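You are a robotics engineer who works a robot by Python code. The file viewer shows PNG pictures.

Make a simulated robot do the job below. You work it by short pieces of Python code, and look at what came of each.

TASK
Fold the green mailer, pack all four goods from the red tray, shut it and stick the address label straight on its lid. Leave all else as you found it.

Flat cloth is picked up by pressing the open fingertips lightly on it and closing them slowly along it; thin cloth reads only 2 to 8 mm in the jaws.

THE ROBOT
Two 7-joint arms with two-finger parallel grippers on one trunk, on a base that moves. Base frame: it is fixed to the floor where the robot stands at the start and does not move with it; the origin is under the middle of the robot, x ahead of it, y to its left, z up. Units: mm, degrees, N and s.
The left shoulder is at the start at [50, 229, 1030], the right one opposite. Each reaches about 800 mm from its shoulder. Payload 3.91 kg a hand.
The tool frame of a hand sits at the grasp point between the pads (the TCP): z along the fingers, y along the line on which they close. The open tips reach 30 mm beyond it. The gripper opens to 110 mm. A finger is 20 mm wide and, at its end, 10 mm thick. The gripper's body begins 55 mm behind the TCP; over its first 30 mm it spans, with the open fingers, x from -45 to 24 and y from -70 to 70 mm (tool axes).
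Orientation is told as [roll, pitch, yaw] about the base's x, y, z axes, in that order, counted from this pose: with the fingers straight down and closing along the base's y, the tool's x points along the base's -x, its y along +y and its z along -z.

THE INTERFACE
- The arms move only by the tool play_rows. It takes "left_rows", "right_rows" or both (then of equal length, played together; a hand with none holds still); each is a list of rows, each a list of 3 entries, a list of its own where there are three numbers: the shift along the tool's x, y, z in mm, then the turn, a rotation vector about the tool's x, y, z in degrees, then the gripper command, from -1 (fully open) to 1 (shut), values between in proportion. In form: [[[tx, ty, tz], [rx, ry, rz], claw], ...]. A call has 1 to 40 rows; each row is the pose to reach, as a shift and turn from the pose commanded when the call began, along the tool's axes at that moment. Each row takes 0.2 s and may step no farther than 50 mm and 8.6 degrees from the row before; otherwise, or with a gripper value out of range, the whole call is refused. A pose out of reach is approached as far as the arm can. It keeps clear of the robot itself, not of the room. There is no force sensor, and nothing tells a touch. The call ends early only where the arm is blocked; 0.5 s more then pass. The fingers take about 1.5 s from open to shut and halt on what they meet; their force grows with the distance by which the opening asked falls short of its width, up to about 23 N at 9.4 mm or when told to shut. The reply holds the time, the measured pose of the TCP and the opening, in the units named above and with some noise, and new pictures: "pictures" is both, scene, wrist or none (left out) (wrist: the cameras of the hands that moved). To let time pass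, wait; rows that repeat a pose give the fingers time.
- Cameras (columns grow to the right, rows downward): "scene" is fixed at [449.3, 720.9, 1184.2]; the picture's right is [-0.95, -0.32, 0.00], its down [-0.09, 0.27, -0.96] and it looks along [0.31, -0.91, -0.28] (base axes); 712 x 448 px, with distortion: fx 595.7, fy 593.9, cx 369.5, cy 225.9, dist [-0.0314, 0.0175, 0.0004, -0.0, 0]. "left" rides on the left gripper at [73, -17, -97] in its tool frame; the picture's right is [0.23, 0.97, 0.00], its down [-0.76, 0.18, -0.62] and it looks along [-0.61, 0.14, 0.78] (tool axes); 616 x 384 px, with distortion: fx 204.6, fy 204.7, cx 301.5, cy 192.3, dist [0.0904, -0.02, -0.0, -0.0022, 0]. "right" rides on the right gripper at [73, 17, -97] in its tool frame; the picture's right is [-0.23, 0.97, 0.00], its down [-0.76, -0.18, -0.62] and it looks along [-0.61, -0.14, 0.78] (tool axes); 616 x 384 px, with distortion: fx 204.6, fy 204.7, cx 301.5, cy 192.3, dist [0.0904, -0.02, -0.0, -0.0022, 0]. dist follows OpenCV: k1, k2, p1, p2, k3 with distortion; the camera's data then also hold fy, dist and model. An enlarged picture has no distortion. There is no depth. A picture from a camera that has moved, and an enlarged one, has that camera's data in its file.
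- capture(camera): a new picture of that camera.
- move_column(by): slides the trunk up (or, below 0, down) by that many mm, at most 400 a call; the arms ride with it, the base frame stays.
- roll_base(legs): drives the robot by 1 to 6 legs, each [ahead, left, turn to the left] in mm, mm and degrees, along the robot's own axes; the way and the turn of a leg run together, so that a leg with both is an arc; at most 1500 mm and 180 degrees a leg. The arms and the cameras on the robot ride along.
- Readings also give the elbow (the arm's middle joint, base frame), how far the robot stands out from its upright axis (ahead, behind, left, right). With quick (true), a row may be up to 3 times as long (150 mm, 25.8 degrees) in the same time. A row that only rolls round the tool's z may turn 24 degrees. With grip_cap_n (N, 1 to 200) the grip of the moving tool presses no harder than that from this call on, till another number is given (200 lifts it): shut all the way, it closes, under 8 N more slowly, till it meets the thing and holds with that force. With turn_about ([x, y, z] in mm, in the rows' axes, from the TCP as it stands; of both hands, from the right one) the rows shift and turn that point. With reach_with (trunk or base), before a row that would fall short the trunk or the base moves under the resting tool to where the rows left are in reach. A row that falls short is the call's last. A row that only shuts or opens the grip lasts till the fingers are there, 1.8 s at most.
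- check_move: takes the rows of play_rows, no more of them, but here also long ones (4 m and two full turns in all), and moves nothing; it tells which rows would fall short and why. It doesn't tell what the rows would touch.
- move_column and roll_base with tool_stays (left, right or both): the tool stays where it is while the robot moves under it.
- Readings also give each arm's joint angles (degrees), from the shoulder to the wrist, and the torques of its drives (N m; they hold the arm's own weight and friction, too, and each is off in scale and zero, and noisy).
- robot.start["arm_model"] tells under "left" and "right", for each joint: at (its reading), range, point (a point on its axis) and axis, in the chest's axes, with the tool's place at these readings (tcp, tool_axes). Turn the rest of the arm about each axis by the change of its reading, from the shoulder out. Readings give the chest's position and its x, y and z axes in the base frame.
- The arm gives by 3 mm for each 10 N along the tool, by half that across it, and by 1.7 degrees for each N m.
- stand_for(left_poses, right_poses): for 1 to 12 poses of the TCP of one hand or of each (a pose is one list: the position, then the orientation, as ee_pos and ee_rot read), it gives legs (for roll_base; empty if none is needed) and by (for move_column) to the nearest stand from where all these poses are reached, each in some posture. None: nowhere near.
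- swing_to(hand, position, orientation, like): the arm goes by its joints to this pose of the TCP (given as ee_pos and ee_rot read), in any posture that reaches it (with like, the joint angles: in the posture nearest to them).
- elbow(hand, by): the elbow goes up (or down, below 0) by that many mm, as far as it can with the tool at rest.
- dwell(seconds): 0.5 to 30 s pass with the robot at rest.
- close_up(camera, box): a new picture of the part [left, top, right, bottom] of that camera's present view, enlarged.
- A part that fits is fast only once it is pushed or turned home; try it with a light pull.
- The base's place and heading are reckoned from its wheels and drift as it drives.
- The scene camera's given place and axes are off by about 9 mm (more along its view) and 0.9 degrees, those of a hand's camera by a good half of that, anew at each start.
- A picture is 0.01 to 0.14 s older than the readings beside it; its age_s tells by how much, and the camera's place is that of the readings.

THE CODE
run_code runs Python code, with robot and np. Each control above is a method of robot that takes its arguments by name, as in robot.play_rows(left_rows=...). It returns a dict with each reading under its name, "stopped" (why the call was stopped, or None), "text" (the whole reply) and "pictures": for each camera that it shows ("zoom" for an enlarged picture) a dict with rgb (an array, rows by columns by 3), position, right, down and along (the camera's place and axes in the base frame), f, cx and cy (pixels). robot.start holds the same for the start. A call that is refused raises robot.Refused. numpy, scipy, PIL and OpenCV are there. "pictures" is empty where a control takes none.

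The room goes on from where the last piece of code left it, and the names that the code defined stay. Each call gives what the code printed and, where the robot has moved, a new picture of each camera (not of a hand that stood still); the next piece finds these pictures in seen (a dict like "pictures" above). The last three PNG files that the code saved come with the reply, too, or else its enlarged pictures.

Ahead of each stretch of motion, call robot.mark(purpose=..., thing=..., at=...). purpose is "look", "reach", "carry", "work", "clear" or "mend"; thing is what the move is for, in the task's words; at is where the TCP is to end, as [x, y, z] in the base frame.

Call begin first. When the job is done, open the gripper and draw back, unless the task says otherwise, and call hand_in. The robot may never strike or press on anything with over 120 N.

Request:
begin()

```text
The code runs in /workdir/runs/start0.
time_s: 0.0
left_ee_pos: [396.7, 127.7, 1024.8]
left_ee_rot: [-0.1, 0.0, 0.0]
left_finger_gap: 109.9
left_joint angles: [99.6, 33.4, -66.7, 104.3, 106.2, -115.2, 76.2]
left_joint torques: [11.7, -0.53, 5.37, -0.79, 0.08, -0.14, 0.03]
left_elbow: [316.0, 383.0, 1084.3]
right_ee_pos: [322.9, -139.8, 1052.4]
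right_ee_rot: [0.1, 0.1, -0.1]
right_finger_gap: 110.1
right_joint angles: [105.2, 38.3, -63.6, 116.1, -61.0, 115.2, -92.6]
right_joint torques: [13.67, -1.0, 4.12, -2.64, -0.09, 0.08, 0.18]
right_elbow: [291.9, -406.4, 1104.7]
trunk travel left (down, up): [-250.0, 253.0]
robot x, y, heading: [-1.0, 0.9, 0.2]
stands out: [441.0, 295.0, 452.0, 476.0]
chest position: [-0.8, -0.4, 1030.7]
chest axes: [[1.0, 0.0, 0.0], [0.0, 1.0, 0.0], [0.0, 0.0, 1.0]]
at 0 s; pictures: scene, right, left
```

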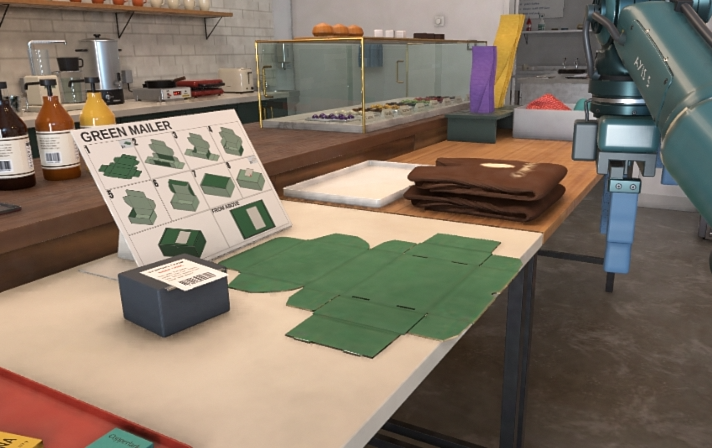

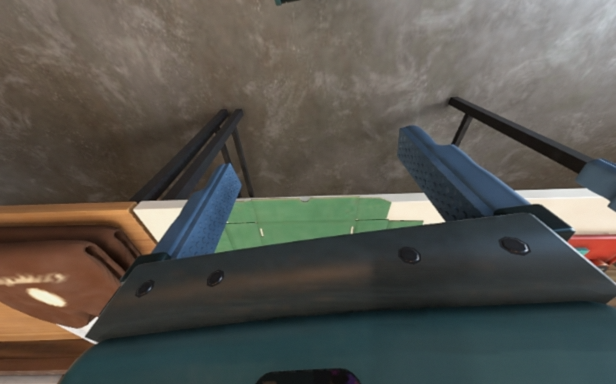

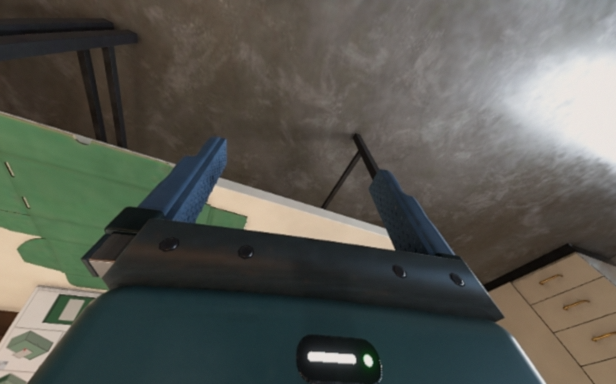

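```python
print(robot.start.keys())
for k,v in robot.start.items():
    if k not in('pictures',): print(k, v)
for k,p in robot.start['pictures'].items():
    print(k,{a:b for a,b in p.items() if a!='rgb'})
r=robot.close_up(camera='scene',box=[60,100,300,280])
print(r['text'])
```

```text
dict_keys(['stopped', 'text', 'time_s', 'left_ee_pos', 'left_ee_rot', 'left_finger_gap', 'left_joint angles', 'left_joint torques', 'left_elbow', 'right_ee_pos', 'right_ee_rot', 'right_finger_gap', 'right_joint angles', 'right_joint torques', 'right_elbow', 'trunk travel left (down, up)', 'robot x, y, heading', 'stands out', 'chest position', 'chest axes', 'pictures', 'arm_model'])
stopped None
text time_s: 0.0
left_ee_pos: [396.7, 127.7, 1024.8]
left_ee_rot: [-0.1, 0.0, 0.0]
left_finger_gap: 109.9
left_joint angles: [99.6, 33.4, -66.7, 104.3, 106.2, -115.2, 76.2]
left_joint torques: [11.7, -0.53, 5.37, -0.79, 0.08, -0.14, 0.03]
left_elbow: [316.0, 383.0, 1084.3]
right_ee_pos: [322.9, -139.8, 1052.4]
right_ee_rot: [0.1, 0.1, -0.1]
right_finger_gap: 110.1
right_joint angles: [105.2, 38.3, -63.6, 116.1, -61.0, 115.2, -92.6]
right_joint torques: [13.67, -1.0, 4.12, -2.64, -0.09, 0.08, 0.18]
right_elbow: [291.9, -406.4, 1104.7]
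trunk travel left (down, up): [-250.0, 253.0]
robot x, y, heading: [-1.0, 0.9, 0.2]
stands out: [441.0, 295.0, 452.0, 476.0]
chest position: [-0.8, -0.4, 1030.7]
chest axes: [[1.0, 0.0, 0.0], [0.0, 1.0, 0.0], [0.0, 0.0, 1.0]]
time_s 0.0
left_ee_pos [396.7, 127.7, 1024.8]
left_ee_rot [-0.1, 0.0, 0.0]
left_finger_gap 109.9
left_joint angles [99.6, 33.4, -66.7, 104.3, 106.2, -115.2, 76.2]
left_joint torques [11.7, -0.53, 5.37, -0.79, 0.08, -0.14, 0.03]
left_elbow [316.0, 383.0, 1084.3]
right_ee_pos [322.9, -139.8, 1052.4]
right_ee_rot [0.1, 0.1, -0.1]
right_finger_gap 110.1
right_joint angles [105.2, 38.3, -63.6, 116.1, -61.0, 115.2, -92.6]
right_joint torques [13.67, -1.0, 4.12, -2.64, -0.09, 0.08, 0.18]
right_elbow [291.9, -406.4, 1104.7]
trunk travel left (down, up) [-250.0, 253.0]
robot x, y, heading [-1.0, 0.9, 0.2]
stands out [441.0, 295.0, 452.0, 476.0]
chest position [-0.8, -0.4, 1030.7]
chest axes [[1.0, 0.0, 0.0], [0.0, 1.0, 0.0], [0.0, 0.0, 1.0]]
arm_model {'left': {'at': [99.63, 33.44, -66.7, 104.32, 106.23, -115.17, 76.23], 'range': [[-66.0, 170.0], [-23.0, 147.0], [-147.0, 147.0], [2.0, 144.0], [-164.0, 164.0], [-115.0, 115.0], [-172.0, 172.0]], 'point': [[50.0, 164.6, 0.0], [50.0, 229.0, 0.0], [126.5, 280.2, 13.0], [313.7, 384.5, 52.8], [352.5, 307.0, 98.7], [396.5, 127.7, 185.4], [396.5, 127.7, 130.4]], 'axis': [[0.0, -1.0, 0.0], [-0.1673, 0.0, 0.9859], [-0.8227, -0.551, -0.1396], [0.3685, -0.3301, -0.869], [-0.2158, 0.8789, -0.4254], [-0.9712, -0.2383, 0.0003], [0.0002, 0.0002, 1.0]], 'slides': [False, False, False, False, False, False, False], 'tcp': [396.5, 127.7, -4.6], 'tool_axes': [[-1.0, -0.0003, 0.0002], [-0.0003, 1.0, -0.0002], [-0.0002, -0.0002, -1.0]]}, 'right': {'at': [105.24, 38.28, -63.6, 116.13, -61.02, 115.16, -92.65], 'range': [[-66.0, 170.0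], [-23.0, 147.0], [-147.0, 147.0], [2.0, 144.0], [-164.0, 164.0], [-115.0, 115.0], [-172.0, 172.0]], 'point': [[50.0, -164.6, 0.0], [50.0, -229.0, 0.0], [120.4, -286.6, 19.2], [293.2, -407.0, 75.5], [314.5, -325.1, 125.0], [323.1, -140.7, 211.8], [323.1, -140.7, 156.8]], 'axis': [[0.0, -1.0, 0.0], [0.2628, 0.0, -0.9648], [0.7574, -0.6195, 0.2063], [-0.5012, -0.349, 0.7918], [0.0423, 0.9041, 0.4252], [-0.9989, 0.0466, 0.0002], [-0.0002, 0.0001, -1.0]], 'slides': [False, False, False, False, False, False, False], 'tcp': [323.1, -140.7, 21.8], 'tool_axes': [[-1.0, 0.0005, 0.0002], [0.0005, 1.0, 0.0001], [-0.0002, 0.0001, -1.0]]}}
scene {'position': array([ 449.3,  720.9, 1184.2]), 'right': array([-0.9463, -0.3233,  0.    ]), 'down': array([-0.0921,  0.2697, -0.9585]), 'along': array([ 0.3099, -0.9071, -0.285 ]), 'f': 595.7, 'cx': 369.5, 'cy': 225.9, 'fy': 593.9, 'dist': array([-0.0314,  0.0175,  0.0004, -0.    ,  0.    ]), 'model': 'radial', 'age_s': 0.084}
right {'position': array([ 251.1, -123.2, 1149.5]), 'right': array([0.2279, 0.9736, 0.0014]), 'down': array([ 0.7606, -0.179 ,  0.624 ]), 'along': array([ 0.6079, -0.1411, -0.7814]), 'f': 204.6, 'cx': 301.5, 'cy': 192.3, 'fy': 204.7, 'dist': array([ 0.0904, -0.02  , -0.    , -0.0022,  0.    ]), 'model': 'radial', 'age_s': 0.084}
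left {'position': array([ 322.5,  110.6, 1120. ]), 'right': array([-2.274e-01,  9.738e-01,  8.000e-04]), 'down': array([0.7615, 0.1773, 0.6235]), 'along': array([ 0.607 ,  0.1424, -0.7818]), 'f': 204.6, 'cx': 301.5, 'cy': 192.3, 'fy': 204.7, 'dist': array([ 0.0904, -0.02  , -0.    , -0.0022,  0.    ]), 'model': 'radial', 'age_s': 0.08}
2.47 times; it has an f, cx and cy of its own
at 0 s; pictures: 002_zoom.png
```

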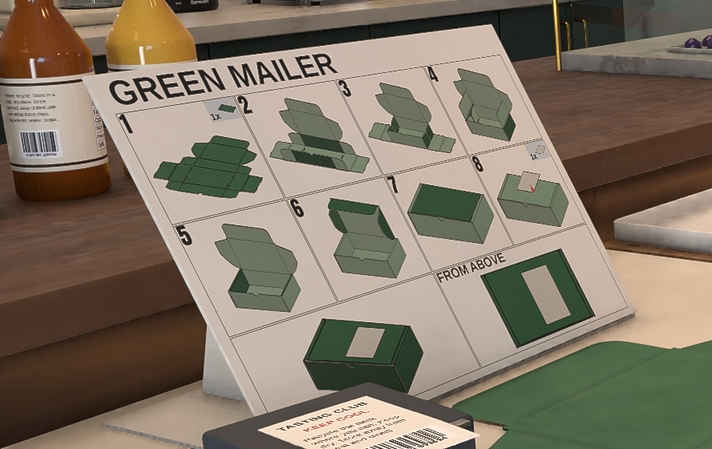

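```python
from PIL import Image
import cv2
def zoom(cam,box,name,scale=1):
    r=robot.close_up(camera=cam,box=box)
    p=r['pictures']['zoom']
    im=Image.fromarray(p['rgb'])
    if scale!=1: im=im.resize((int(im.width*scale),int(im.height*scale)),Image.LANCZOS)
    im.save(name)
    return p
zoom('scene',[90,125,190,188],'a.png',1.6)
zoom('scene',[160,115,260,178],'b.png',1.6)
zoom('scene',[105,165,205,228],'c.png',1.6)
```

```text
at 0 s; pictures: a.png, b.png, c.png
```

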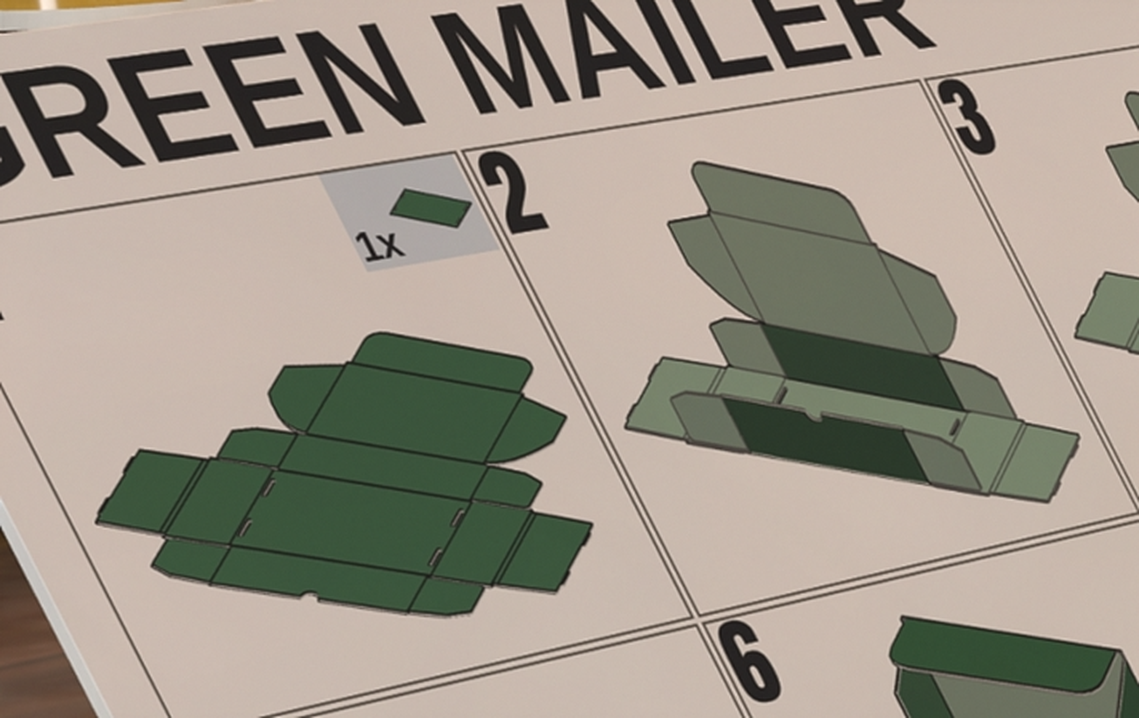

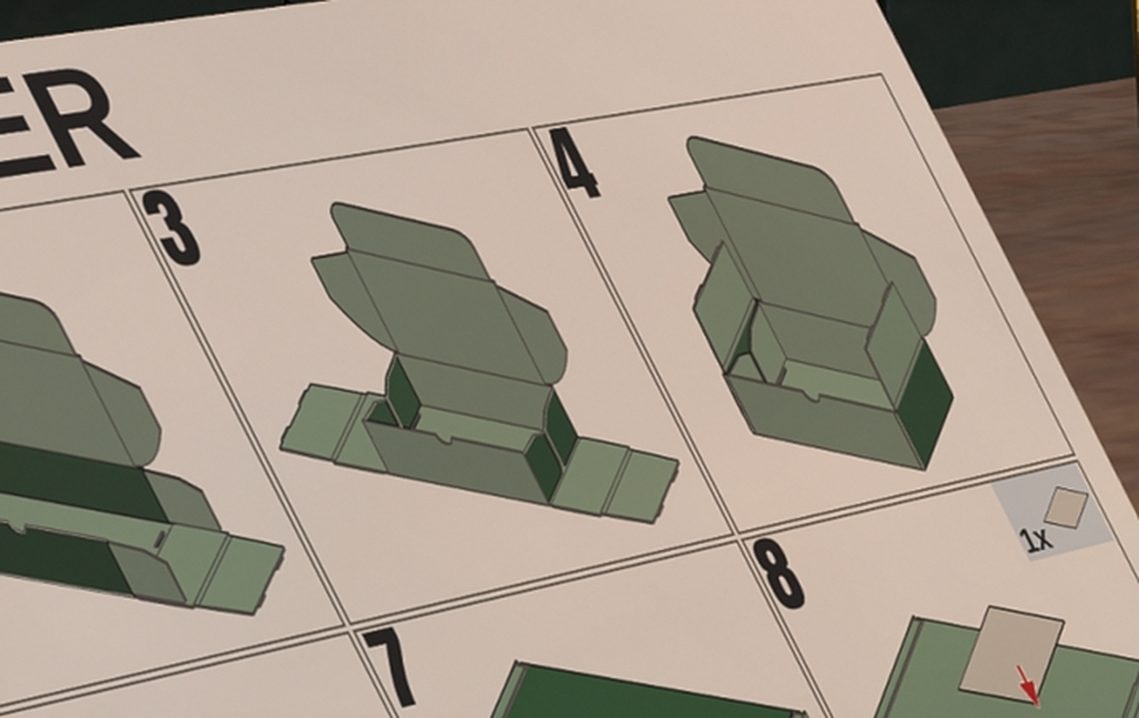

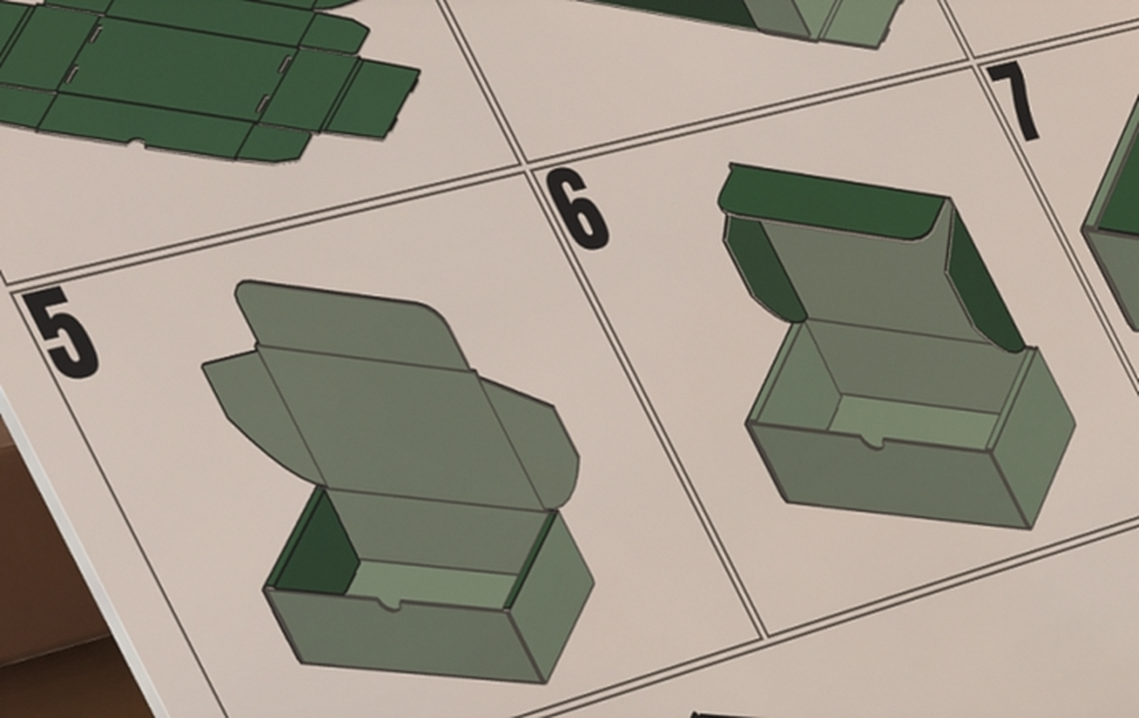

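```python
zoom('scene',[180,150,280,213],'a.png',1.6)
zoom('scene',[150,185,285,270],'b.png',1.6)
zb=zoom('scene',[200,205,540,375],'c.png',2)
```

```text
at 0 s; pictures: a.png, b.png, c.png
```

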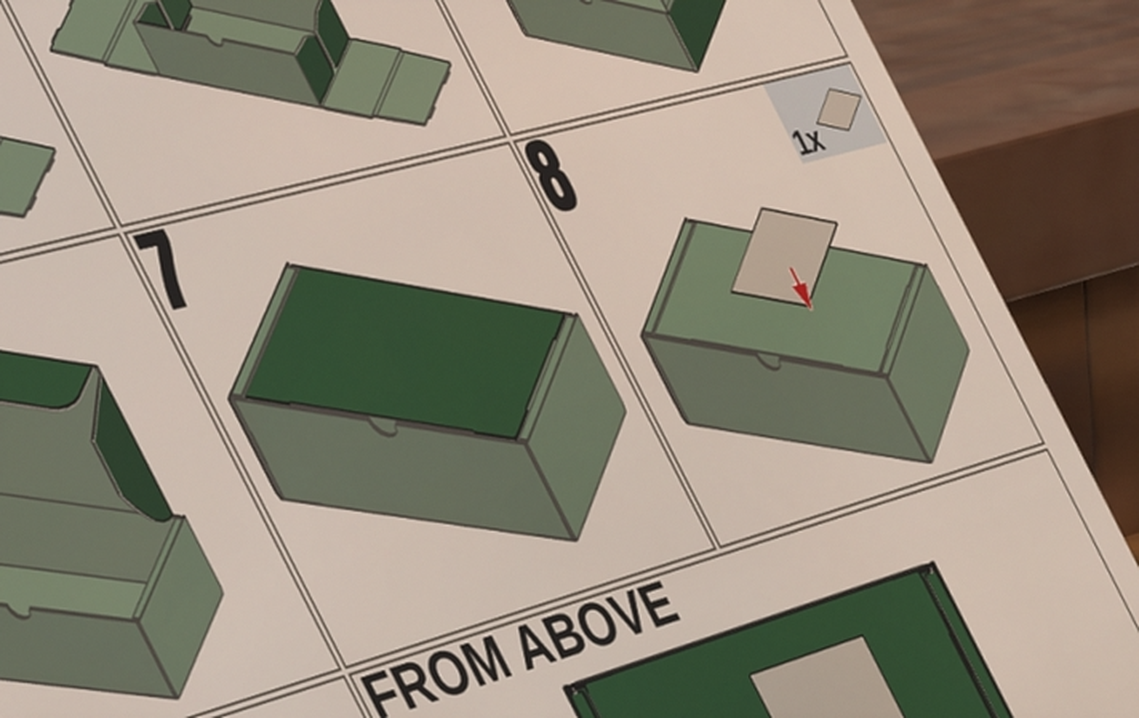

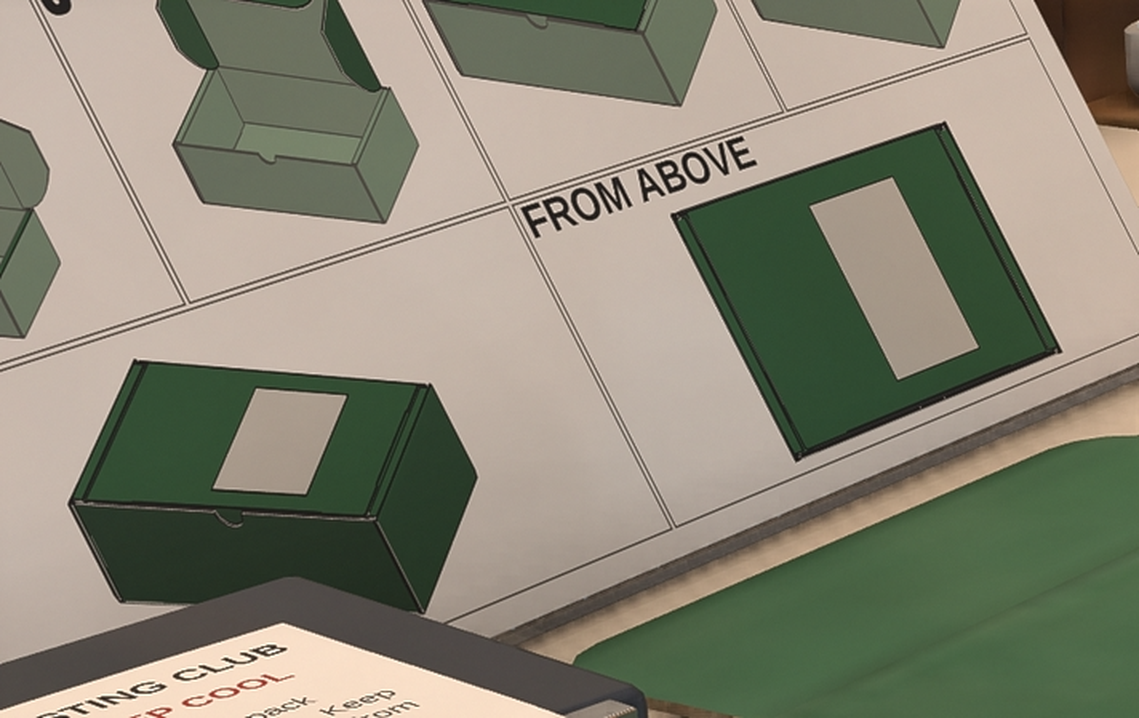

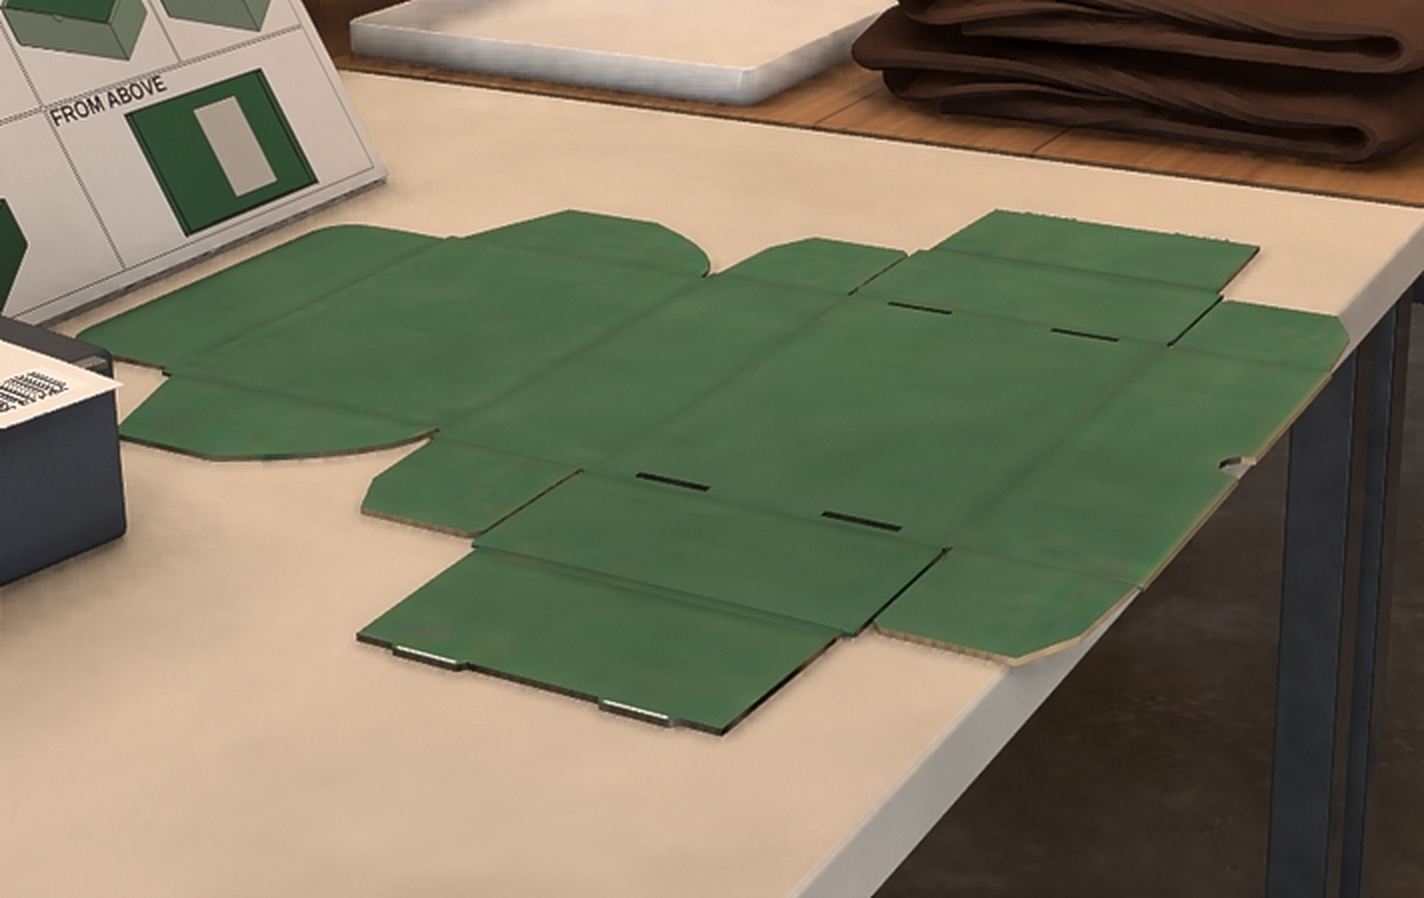

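```python
zl=zoom('scene',[105,245,245,340],'a.png',1.6)
zt=zoom('scene',[0,330,200,448],'b.png',1.6)
zr=zoom('right',[190,160,460,290],'c.png',2)
for z in (zb,zl,zt,zr): print({a:b for a,b in z.items() if a!='rgb'}, z['rgb'].shape)
```

```text
{'position': array([ 449.3,  720.9, 1184.2]), 'right': array([-0.9463, -0.3233,  0.    ]), 'down': array([-0.0921,  0.2697, -0.9585]), 'along': array([ 0.3099, -0.9071, -0.285 ]), 'f': 1242.6, 'cx': 354.9, 'cy': 89.7, 'age_s': 0.084} (449, 712, 3)
{'position': array([ 449.3,  720.9, 1184.2]), 'right': array([-0.9463, -0.3233,  0.    ]), 'down': array([-0.0921,  0.2697, -0.9585]), 'along': array([ 0.3099, -0.9071, -0.285 ]), 'f': 2787.1, 'cx': 1270.3, 'cy': -89.7, 'age_s': 0.084} (449, 712, 3)
{'position': array([ 449.3,  720.9, 1184.2]), 'right': array([-0.9463, -0.3233,  0.    ]), 'down': array([-0.0921,  0.2697, -0.9585]), 'along': array([ 0.3099, -0.9071, -0.285 ]), 'f': 2081.6, 'cx': 1306.2, 'cy': -352.3, 'age_s': 0.084} (449, 712, 3)
{'position': array([ 251.1, -123.2, 1149.5]), 'right': array([0.2279, 0.9736, 0.0014]), 'down': array([ 0.7606, -0.179 ,  0.624 ]), 'along': array([ 0.6079, -0.1411, -0.7814]), 'f': 483.6, 'cx': 255.9, 'cy': 117.2, 'age_s': 0.084} (385, 616, 3)
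at 0 s; pictures: a.png, b.png, c.png
```

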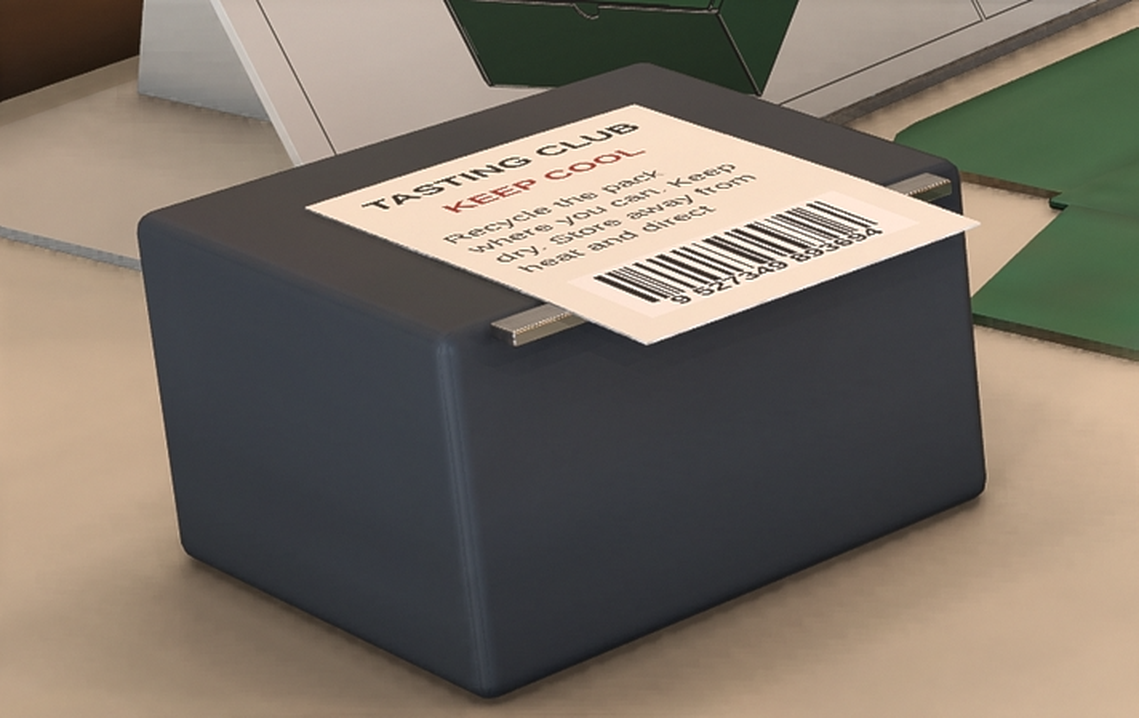

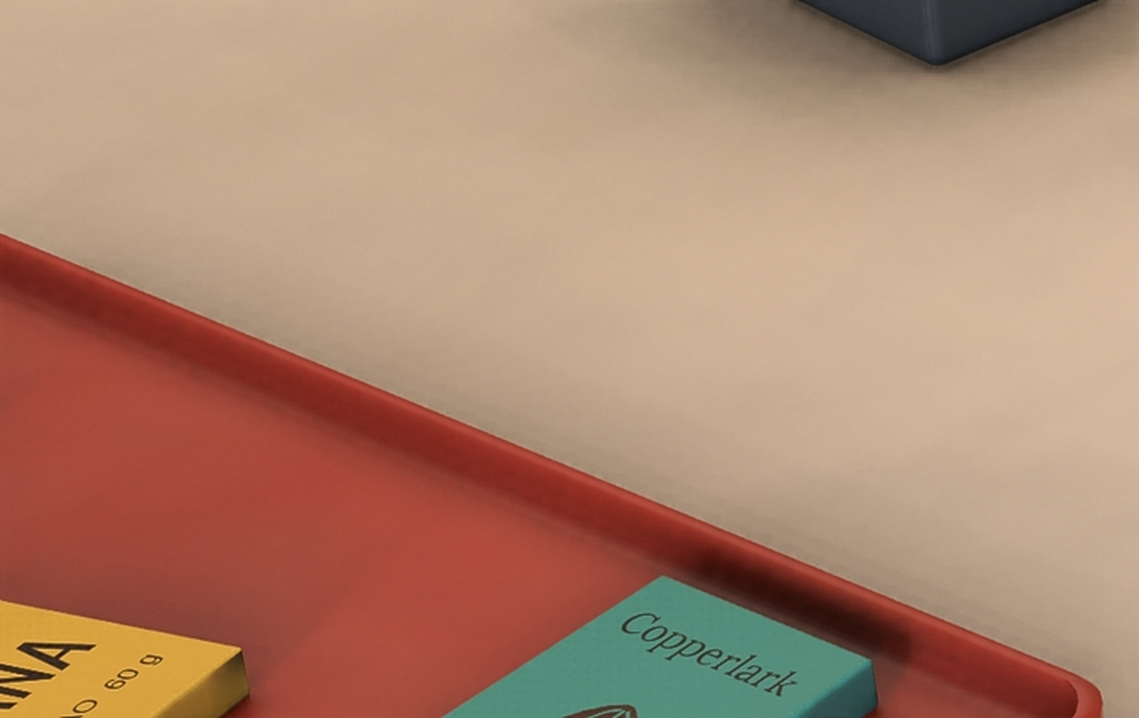

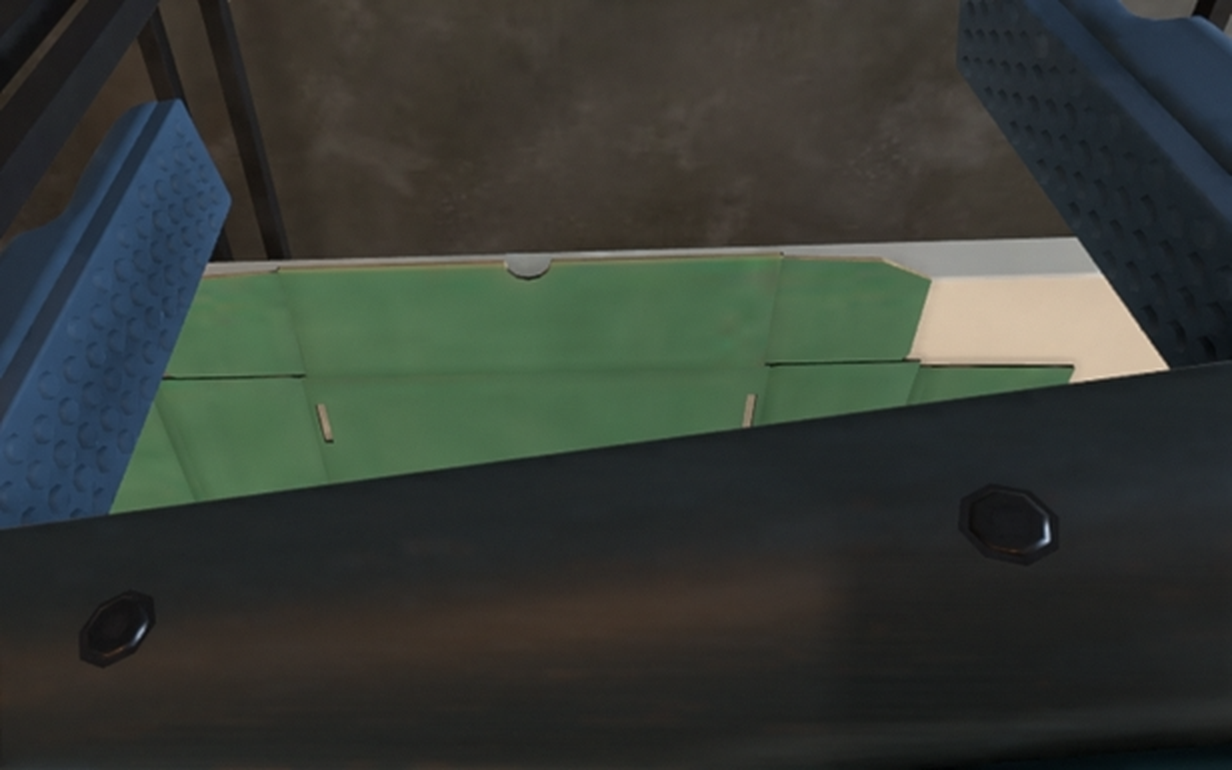

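```python
zl1=zoom('left',[0,100,260,300],'a.png',2)
zl2=zoom('left',[0,250,200,384],'b.png',2)
zr2=zoom('right',[466,180,616,300],'c.png',2)
for z in (zl1,zl2,zr2): print({a:b for a,b in z.items() if a!='rgb'}, z['rgb'].shape)
```

```text
{'position': array([ 322.5,  110.6, 1120. ]), 'right': array([-2.274e-01,  9.738e-01,  8.000e-04]), 'down': array([0.7615, 0.1773, 0.6235]), 'along': array([ 0.607 ,  0.1424, -0.7818]), 'f': 403.4, 'cx': 572.9, 'cy': 178.0, 'age_s': 0.08} (385, 616, 3)
{'position': array([ 322.5,  110.6, 1120. ]), 'right': array([-2.274e-01,  9.738e-01,  8.000e-04]), 'down': array([0.7615, 0.1773, 0.6235]), 'along': array([ 0.607 ,  0.1424, -0.7818]), 'f': 622.0, 'cx': 865.2, 'cy': -158.9, 'age_s': 0.08} (385, 616, 3)
{'position': array([ 251.1, -123.2, 1149.5]), 'right': array([0.2279, 0.9736, 0.0014]), 'down': array([ 0.7606, -0.179 ,  0.624 ]), 'along': array([ 0.6079, -0.1411, -0.7814]), 'f': 693.7, 'cx': -369.7, 'cy': 39.9, 'age_s': 0.084} (385, 616, 3)
at 0 s; pictures: a.png, b.png, c.png
```

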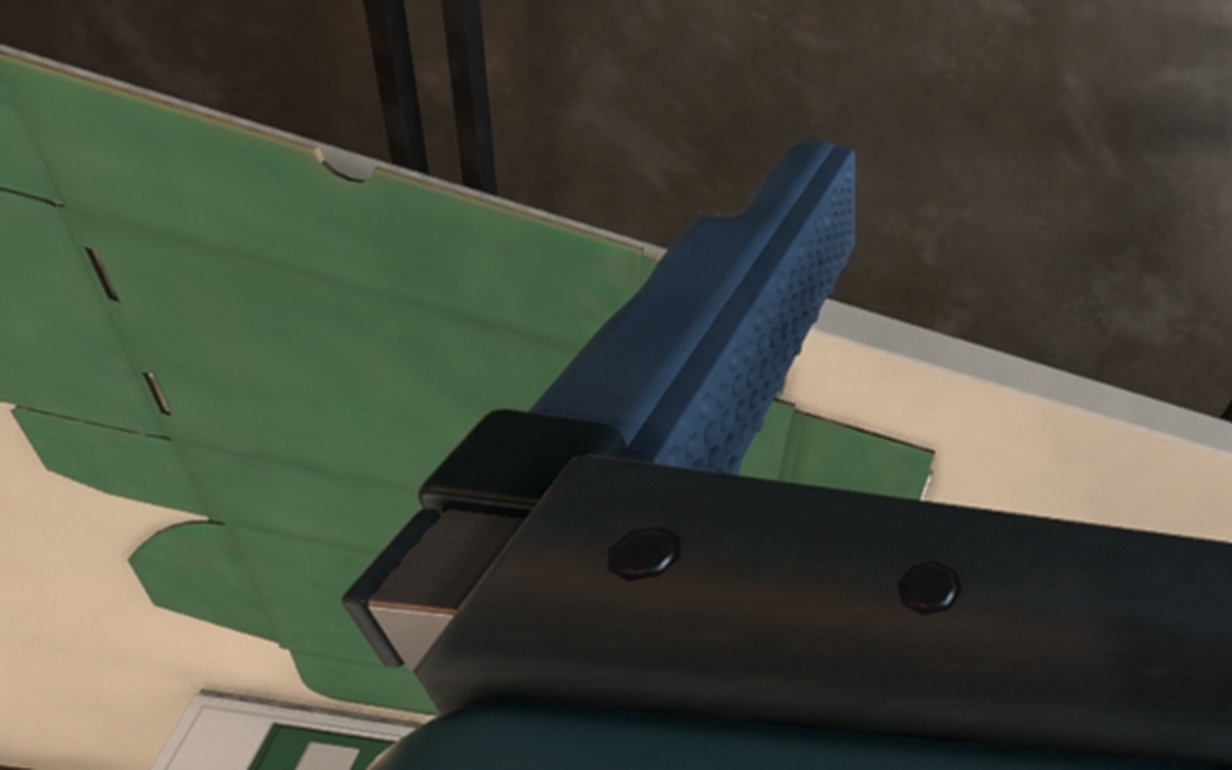

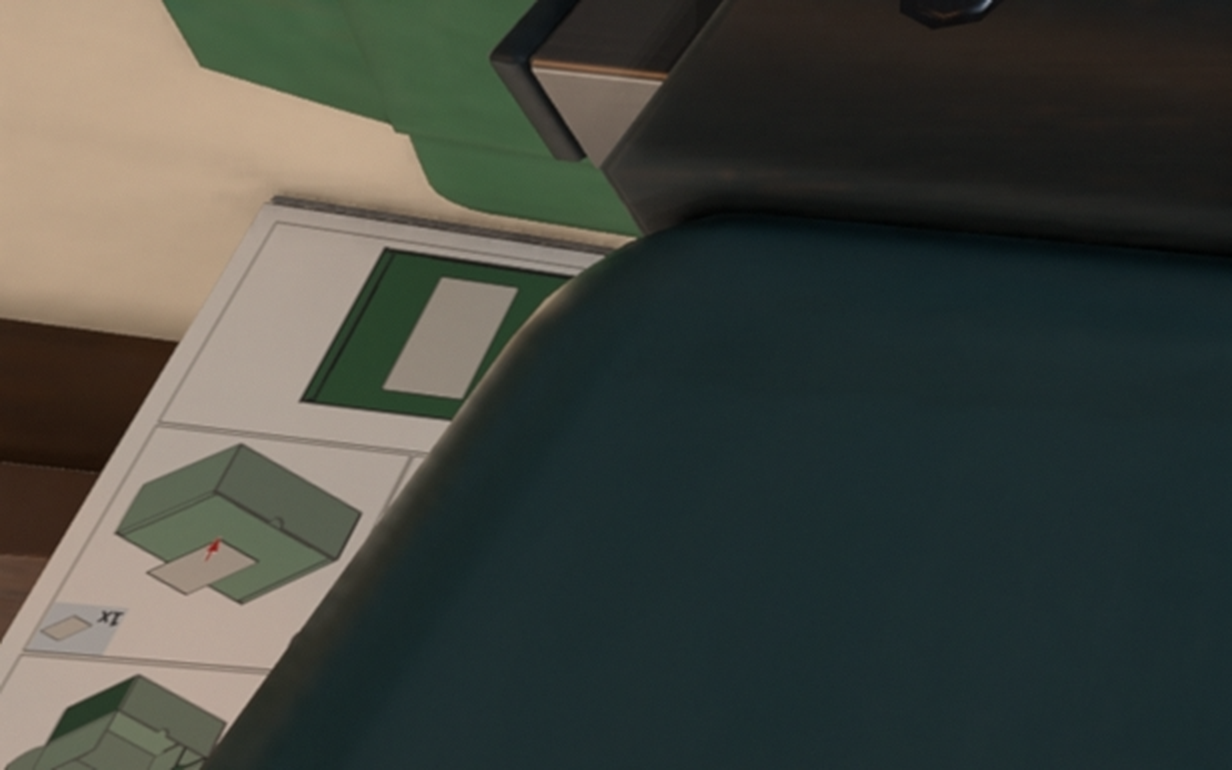

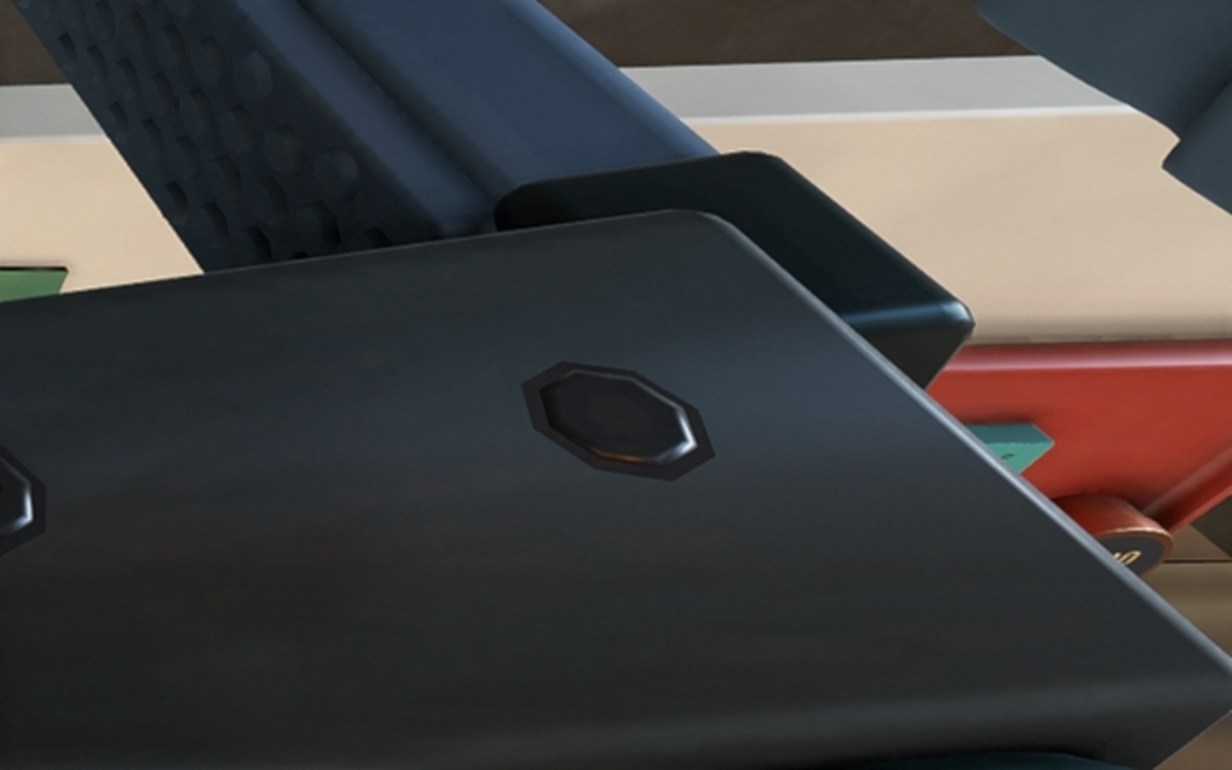

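```python
from scipy.spatial.transform import Rotation as Rot
from scipy.optimize import least_squares
np.set_printoptions(precision=1,suppress=True,linewidth=150)
def ray(p,uv,s=1):
    u=(uv[0]+0.5)/s-0.5; v=(uv[1]+0.5)/s-0.5
    fy=p.get('fy',p['f'])
    if 'dist' in p and p['dist'] is not None:
        K=np.array([[p['f'],0,p['cx']],[0,fy,p['cy']],[0,0,1]])
        x,y=cv2.undistortPoints(np.array([[[u,v]]],float),K,np.array(p['dist'],float))[0,0]
    else:
        x=(u-p['cx'])/p['f']; y=(v-p['cy'])/fy
    d=x*np.array(p['right'])+y*np.array(p['down'])+np.array(p['along'])
    return np.array(p['position'],float), d/np.linalg.norm(d)
def tri(*rays):
    A=np.zeros((3,3));b=np.zeros(3)
    for o,d in rays:
        M=np.eye(3)-np.outer(d,d);A+=M;b+=M@o
    X=np.linalg.solve(A,b)
    return X,[round(float(np.linalg.norm(np.cross(X-o,d))),1) for o,d in rays]
def onz(p,uv,z,s=1):
    o,d=ray(p,uv,s); return o+d*(z-o[2])/d[2]
def proj(p,X,s=1):
    X=np.atleast_2d(np.array(X,float))-np.array(p['position'])
    c=np.stack([X@np.array(p['right']),X@np.array(p['down']),X@np.array(p['along'])],1)
    x=c[:,0]/c[:,2];y=c[:,1]/c[:,2]
    if 'dist' in p and p['dist'] is not None:
        k1,k2,p1,p2,k3=p['dist'];r2=x*x+y*y;f=1+k1*r2+k2*r2*r2+k3*r2**3
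        x,y=x*f+2*p1*x*y+p2*(r2+2*x*x), y*f+p1*(r2+2*y*y)+2*p2*x*y
    u=p['f']*x+p['cx'];v=p.get('fy',p['f'])*y+p['cy']
    return np.stack([(u+.5)*s-.5,(v+.5)*s-.5],1)
pts={'RFslot_f':[(1118,339),(321,404),(89,248)],'RFslot_b':[(1052,330),(329,442),(115,301)],
'RBslot_f':[(951,312),None,(148,373)],'RBslot_b':[(889,304),None,(167,414)],
'LFslot_f':[(901,527),(751,394),None],'RFc':[(1170,345),(304,376),(62,205)],'LFc':[(948,549),(766,365),None],
'Ltip':[(722,731),(1073,367),(934,452)],'RBc':[(851,294),None,(170,438)],'frontL':[(1141,586),(782,255),(642,249)]}
for k,v in pts.items():
    rs=[ray(p,uv,2) for p,uv in zip((zb,zr,zl1),v) if uv]
    print(k,*tri(*rs), tri(*rs[1:]) if len(rs)==3 else '')
```

```text
RFslot_f [ 612.3 -311.2  804. ] [1.0, 2.7, 2.4] (array([ 615.3, -313.6,  800.6]), [2.2, 2.2])
RFslot_b [ 643.7 -317.8  802.8] [1.1, 2.5, 3.1] (array([ 649.2, -321.8,  797.9]), [2.2, 2.2])
RBslot_f [ 689.9 -320.   806.3] [0.6, 0.6] 
RBslot_b [ 720.6 -325.9  805.1] [1.0, 1.0] 
LFslot_f [652.1 -87.8 805.2] [0.3, 0.3] 
RFc [ 590.1 -311.9  803.5] [1.3, 2.7, 3.0] (array([ 594.8, -316. ,  798.2]), [2.2, 2.2])
LFc [632.5 -78.5 803.9] [0.2, 0.2] 
Ltip [665.8  71.4 804. ] [1.5, 3.6, 4.6] (array([656. ,  69.5, 812. ]), [3.0, 3.0])
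RBc [ 740.8 -333.7  805. ] [0.9, 0.9] 
frontL [560.  -67.2 804.9] [1.7, 1.0, 1.6] (array([557.1, -66.7, 807.1]), [0.3, 0.3])
at 0 s; pictures: none, as the robot has not moved
```

```python
Z=804.3
P={'RFc':(1170,345),'LFc':(948,549),'RBc':(851,294),'LBc':(582,469),'frontL':(1141,586),'frontR':(1331,373),
'LFear1':(1078,638),'LFear2':(1015,657),'LFear3':(874,624),'Lwall_f':(855,633),'Lwall_f2':(838,635),'Ltip_f':(722,731),'Ltip_b':(357,634),'Lwall_b':(472,545),
'LBear3':(487,532),'LBear2':(361,508),'LBear1':(372,479),'Lback_top':(436,432),'Lwing1':(300,453),'Lwing2':(212,457),'Lwing3':(119,434),'Lwing4':(168,375),'lidL':(163,370),'flapL':(78,338),
'flapR':(350,225),'lidR':(447,238),'Rwing4':(466,238),'Rwing3':(570,210),'Rwing2':(655,222),'Rback_top':(710,274),'RBear1':(775,245),'RBear2':(812,238),'RBear3':(905,251),'Rtip_b':(997,210),'Rtip_f':(1259,245),'Rwall_f':(1222,295),'RFear2':(1338,317),'RFear1':(1349,338),
'LFs_f':(901,527),'LFs_b':(823,514),'LBs_f':(709,488),'LBs_b':(637,475),'RFs_f':(1118,339),'RFs_b':(1052,330),'RBs_f':(951,312),'RBs_b':(889,304),'tab1a':(394,650),'tab1b':(460,664),'tab2a':(602,703),'tab2b':(670,719),'notch':(1220,464)}
W={k:onz(zb,v,Z,2) for k,v in P.items()}
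C=(W['RFc']+W['LFc']+W['RBc']+W['LBc'])/4
ey=(W['LFc']-W['RFc']+W['LBc']-W['RBc']);ey/=np.linalg.norm(ey)
ex=np.array([ey[1],-ey[0],0])
print(C,ex*100,np.degrees(np.arctan2(ex[1],ex[0])))
def loc(X): return np.array([(X-C)@ex,(X-C)@ey,X[2]])
for k,v in W.items(): print(k,v,loc(v)[:2])
S=robot.start['pictures']['scene']
for k,uv in {'edge1':(790,895),'edge2':(1003,668),'edge3':(1345,303),'tcorner':(1424,208),'tside':(340,70),'cardR':(386,181),'cardmid':(50,322)}.items():
    X=onz(zb,uv,801.5,2);print(k,X,loc(X))
for k,uv in {'disp1':(487,698),'disp2':(985,492),'disp3':(185,553)}.items():
    X=onz(zl,uv,801.5,1.6);print(k,X,loc(X))
for k,uv in {'tray1':(0,235),'tray2':(1090,675)}.items():
    X=onz(zt,uv,820,1.6);print(k,X,loc(X))
```

```text
[ 686.2 -206.5  804.3] [ 98.4 -17.9   0. ] -10.314752509446256
RFc [ 589.6 -313.1  804.3] [ -76.  -122.2]
LFc [632.2 -77.4 804.3] [-76.3 117.4]
RBc [ 740.4 -333.4  804.3] [  76.  -115.1]
LBc [ 782.8 -102.2  804.3] [ 76.3 119.9]
frontL [561.9 -69.7 804.3] [-146.8  112.3]
frontR [ 519.5 -300.9  804.3] [-147.1 -122.8]
LFear1 [575.1 -24.  804.3] [-142.   159.7]
LFear2 [592.   -4.  804.3] [-128.9  182.3]
LFear3 [641.7 -12.  804.3] [-78.6 183.4]
Lwall_f [646.   -3.6 804.3] [-75.9 192.4]
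Lwall_f2 [650.9  -0.4 804.3] [-71.6 196.5]
Ltip_f [666.9  72.8 804.3] [-69.  271.3]
Ltip_b [802.3  50.6 804.3] [ 68.2 273.7]
Lwall_b [794.7 -25.4 804.3] [ 74.3 197.6]
LBear3 [794.1 -37.3 804.3] [ 75.8 185.7]
LBear2 [846.9 -41.6 804.3] [128.6 191. ]
LBear1 [855.1 -67.3 804.3] [141.2 167.2]
Lback_top [ 851.8 -118.   804.3] [147.1 116.7]
Lwing1 [893.1 -81.2 804.3] [181.1 160.3]
Lwing2 [923.7 -66.5 804.3] [208.6 180.3]
Lwing3 [970.7 -75.2 804.3] [256.3 180.1]
Lwing4 [ 986.2 -139.   804.3] [283.1 120.2]
lidL [ 991.3 -143.5  804.3] [288.9 116.6]
flapL [1047.5 -166.   804.3] [348.2 104.5]
flapR [1008.9 -353.7  804.3] [343.8 -87. ]
lidR [ 953.5 -350.   804.3] [288.7 -93.3]
Rwing4 [ 944.6 -353.   804.3] [280.4 -97.9]
Rwing3 [ 913.2 -413.4  804.3] [ 260.4 -162.9]
Rwing2 [ 864.7 -408.2  804.3] [ 211.7 -166.5]
Rback_top [ 811.7 -339.5  804.3] [ 147.3 -108.4]
RBear1 [ 795.8 -392.   804.3] [ 141.  -162.9]
RBear2 [ 781.8 -408.7  804.3] [ 130.2 -181.8]
RBear3 [ 732.8 -403.5  804.3] [  81.1 -185.5]
Rtip_b [ 705.  -484.5  804.3] [  68.2 -270.2]
Rtip_f [ 570.  -469.1  804.3] [ -67.3 -279.2]
Rwall_f [ 577.1 -387.7  804.3] [ -74.9 -197.8]
RFear2 [ 523.3 -374.1  804.3] [-130.3 -194.1]
RFear1 [ 516.1 -347.5  804.3] [-142.1 -169.2]
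LFs_f [652.8 -90.1 804.3] [-53.7 108.5]
LFs_b [683.  -91.9 804.3] [-23.7 112.1]
LBs_f [ 730.6 -100.8  804.3] [ 24.7 111.9]
LBs_b [ 760.7 -103.6  804.3] [ 54.8 114.6]
RFs_f [ 612.5 -313.3  804.3] [ -53.4 -118.3]
RFs_b [ 642.3 -315.3  804.3] [ -23.7 -114.9]
RBs_f [ 690.6 -324.1  804.3] [  25.3 -114.9]
RBs_b [ 720.1 -325.5  804.3] [  54.6 -111.1]
tab1a [785.7  57.  804.3] [ 50.7 277. ]
tab1b [761.2  58.9 804.3] [ 26.2 274.5]
tab2a [708.2  68.2 804.3] [-27.5 274.2]
tab2b [684.6  70.9 804.3] [-51.3 272.6]
notch [ 550.7 -186.6  804.3] [-136.9   -4.7]
edge1 [622.  147.8 801.5] [-126.6  337.   801.5]
edge2 [595.1  -0.6 801.5] [-126.5  186.3  801.5]
edge3 [ 522.6 -402.9  801.5] [-125.8 -222.5  801.5]
tcorner [ 497.3 -568.7  801.5] [-121.  -390.2  801.5]
tside [1167.  -652.8  801.5] [ 552.9 -353.   801.5]
cardR [1030.3 -438.6  801.5] [ 380.1 -166.8  801.5]
cardmid [1075.6 -186.6  801.5] [379.5  89.3 801.5]
disp1 [959.1 109.5 801.5] [211.9 359.8 801.5]
disp2 [920.6   1.2 801.5] [193.4 246.3 801.5]
disp3 [1054.7   77.2  801.5] [311.8 345.1 801.5]
tray1 [1073.1  268.4  820. ] [295.6 536.5 820. ]
tray2 [767.2 317.9 820. ] [-14.2 530.4 820. ]
at 0 s; pictures: none, as the robot has not moved
```

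```python
AM=robot.start['arm_model']
def fk(side,q,full=False):
    m=AM[side]; R=np.eye(3); t=np.zeros(3); pts=[]; axs=[]
    for i in range(7):
        p=np.array(m['point'][i]);a=np.array(m['axis'][i]);a=a/np.linalg.norm(a)
        pts.append(R@p+t); axs.append(R@a)
        Ri=Rot.from_rotvec(a*np.radians(q[i]-m['at'][i])).as_matrix()
        t=R@(p-Ri@p)+t; R=R@Ri
    tcp=R@np.array(m['tcp'])+t; Rt=R@np.array(m['tool_axes']).T
    return (tcp,Rt,np.array(pts),np.array(axs)) if full else (tcp,Rt)
def ik(side,p,R,q0,w=0.02,margin=3):
    rg=np.array(AM[side]['range']);lo=rg[:,0]+margin;hi=rg[:,1]-margin
    q=np.clip(np.array(q0,float),lo+1e-3,hi-1e-3)
    def f(x):
        t,Rt=fk(side,x)
        return np.r_[t-p,np.degrees(Rot.from_matrix(Rt@R.T).as_rotvec())*4,w*(x-q0)]
    s=least_squares(f,q,bounds=(lo,hi),max_nfev=60)
    return s.x,np.linalg.norm(s.fun[:3]),np.linalg.norm(s.fun[3:6])/4
R0=np.diag([-1.,1,-1])
def Rx(a): return Rot.from_euler('x',a,degrees=True).as_matrix()
def Ry(a): return Rot.from_euler('y',a,degrees=True).as_matrix()
def Rz(a): return Rot.from_euler('z',a,degrees=True).as_matrix()
def rpy2R(e): return Rot.from_euler('xyz',e,degrees=True).as_matrix()@R0
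def R2rpy(R): return Rot.from_matrix(R@R0.T).as_euler('xyz',degrees=True)
# test sequence for left arm in table frame; chest at (bx,0,cz)
def seqtest(side,poses,bx,cz,q0):
    q=np.array(q0,float)
    for n,p,R in poses:
        q,e,er=ik(side,np.array(p)-np.array([bx,0,cz]),R,q)
        t,Rt,pts,_=fk(side,q,True)
        print(n,q.round(),round(e,1),round(er,1),'elb',(pts[3]+[bx,0,cz]).round())
RL=Rz(90)@R0
poses=[('pre',[-150,150,200],Rz(45)@R0),('pre2',[-200,150,100],Ry(-45)@RL),('grip',[-158,150,2],Ry(-90)@RL),('45',[-150,150,58],Ry(-45)@RL),('90',[-120,150,84],RL),('120',[-110,150,73],Ry(30)@RL),('ear',[-130,105,84],Rz(-30)@R0),
('side',[-175,235,2],Ry(-90)@RL),('pt45',[-150,235,113],Ry(-45)@RL),('pt90',[-70,235,160],RL),('pt120',[-10,235,140],Ry(30)@RL),('side',[-175,235,2],Ry(-90)@RL),('roll90',[-130,118,117],Rx(90)@Ry(-90)@RL),('roll150',[-130,80,95],Rx(150)@Ry(-90)@RL)]
for bx,cz in((-520,380),(-540,430)):
    print(bx,cz);seqtest('left',poses,bx,cz,AM['left']['at'])
```

```text
-520 380
pre [ 80.  45. -77. 122.  87. -99. 121.] 0.0 0.0 elb [-239.  433.  344.]
pre2 [ 28.  44. -76. 141.  -7. -97. 169.] 24.5 2.2 elb [-352.  428.  173.]
grip [-35.  -8.  -8. 115. -90.  -2. 169.] 19.1 9.7 elb [-628.  184.  116.]
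45 [-16.   8. -22. 134. -17. -74. 112.] 0.0 0.0 elb [-539.  262.   79.]
90 [   8.  -20.   -3.  115.  -23. -112.   83.] 32.6 10.2 elb [-410.  122.   95.]
120 [  93.  -20.  144.   56. -136.  -91.   74.] 59.0 11.4 elb [-174.  134.  382.]
ear [ 106.  -20.  144.   90. -107.  -69.  -85.] 128.7 25.5 elb [-182.  134.  447.]
side [  55.  -20.  144.   95.   32. -112.  -53.] 76.1 4.5 elb [-236.  134.  199.]
pt45 [109. -20. 144. 141. -32. -86. -50.] 53.4 10.5 elb [-185.  134.  459.]
pt90 [ 123.  -20.  144.   96. -121.  -60.   39.] 44.7 9.2 elb [-213.  134.  526.]
pt120 [ 101.  -19.  136.   55. -137.  -92.   69.] 0.0 0.0 elb [-175.  142.  424.]
side [  55.  -20.  144.   95.   32. -112.  -53.] 76.1 4.5 elb [-236.  134.  199.]
roll90 [  90.  -20.  144.  120.   -9. -112. -146.] 149.7 25.3 elb [-175.  134.  362.]
roll150 [  80.  -20.  144.  110.    4. -112. -169.] 195.9 40.7 elb [-182.  134.  314.]
-540 430
pre [ 74.  44. -80. 117.  80. -95. 117.] 0.0 0.0 elb [-260.  429.  369.]
pre2 [ 22.  47. -73. 137. -10. -86. 169.] 0.0 0.0 elb [-400.  443.  224.]
grip [-27. -14.  -0.  91. -14.  26.  90.] 0.0 0.0 elb [-608.  154.  153.]
45 [-22. -20.  -5. 124. -15. -56.  82.] 0.0 0.0 elb [-581.  121.  153.]
90 [  13.  -20.    1.  104.  -22. -112.   83.] 12.0 3.4 elb [-406.  123.  150.]
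120 [  59.  -20.   59.   30.  -63. -112.   83.] 56.8 8.0 elb [-229.  139.  287.]
ear [  11.  -20.   -7.  104.  -20. -112.  -28.] 12.8 3.7 elb [-417.  121.  148.]
side [-26. -20.  22.  94. 127. -36. -51.] 0.0 0.0 elb [-600.  130.  157.]
pt45 [-14. -20.  11. 134.  -0. -73.  67.] 0.0 0.0 elb [-544.  127.  142.]
pt90 [  31.  -20.   19.   98.  -31. -112.   65.] 33.6 7.7 elb [-324.  129.  187.]
pt120 [  72.  -18.   73.   39.  -81. -112.   69.] 0.0 0.0 elb [-202.  153.  344.]
side [-26. -20.  22.  94. 127. -36. -51.] 0.0 0.0 elb [-600.  130.  157.]
roll90 [-27.  -7. -17. 112.  68.  13. -81.] 0.0 0.0 elb [-611.  188.  147.]
roll150 [ -27.  -14.  -17.  105.   39.   14. -118.] 0.0 0.0 elb [-607.  149.  153.]
at 0 s; pictures: none, as the robot has not moved
```

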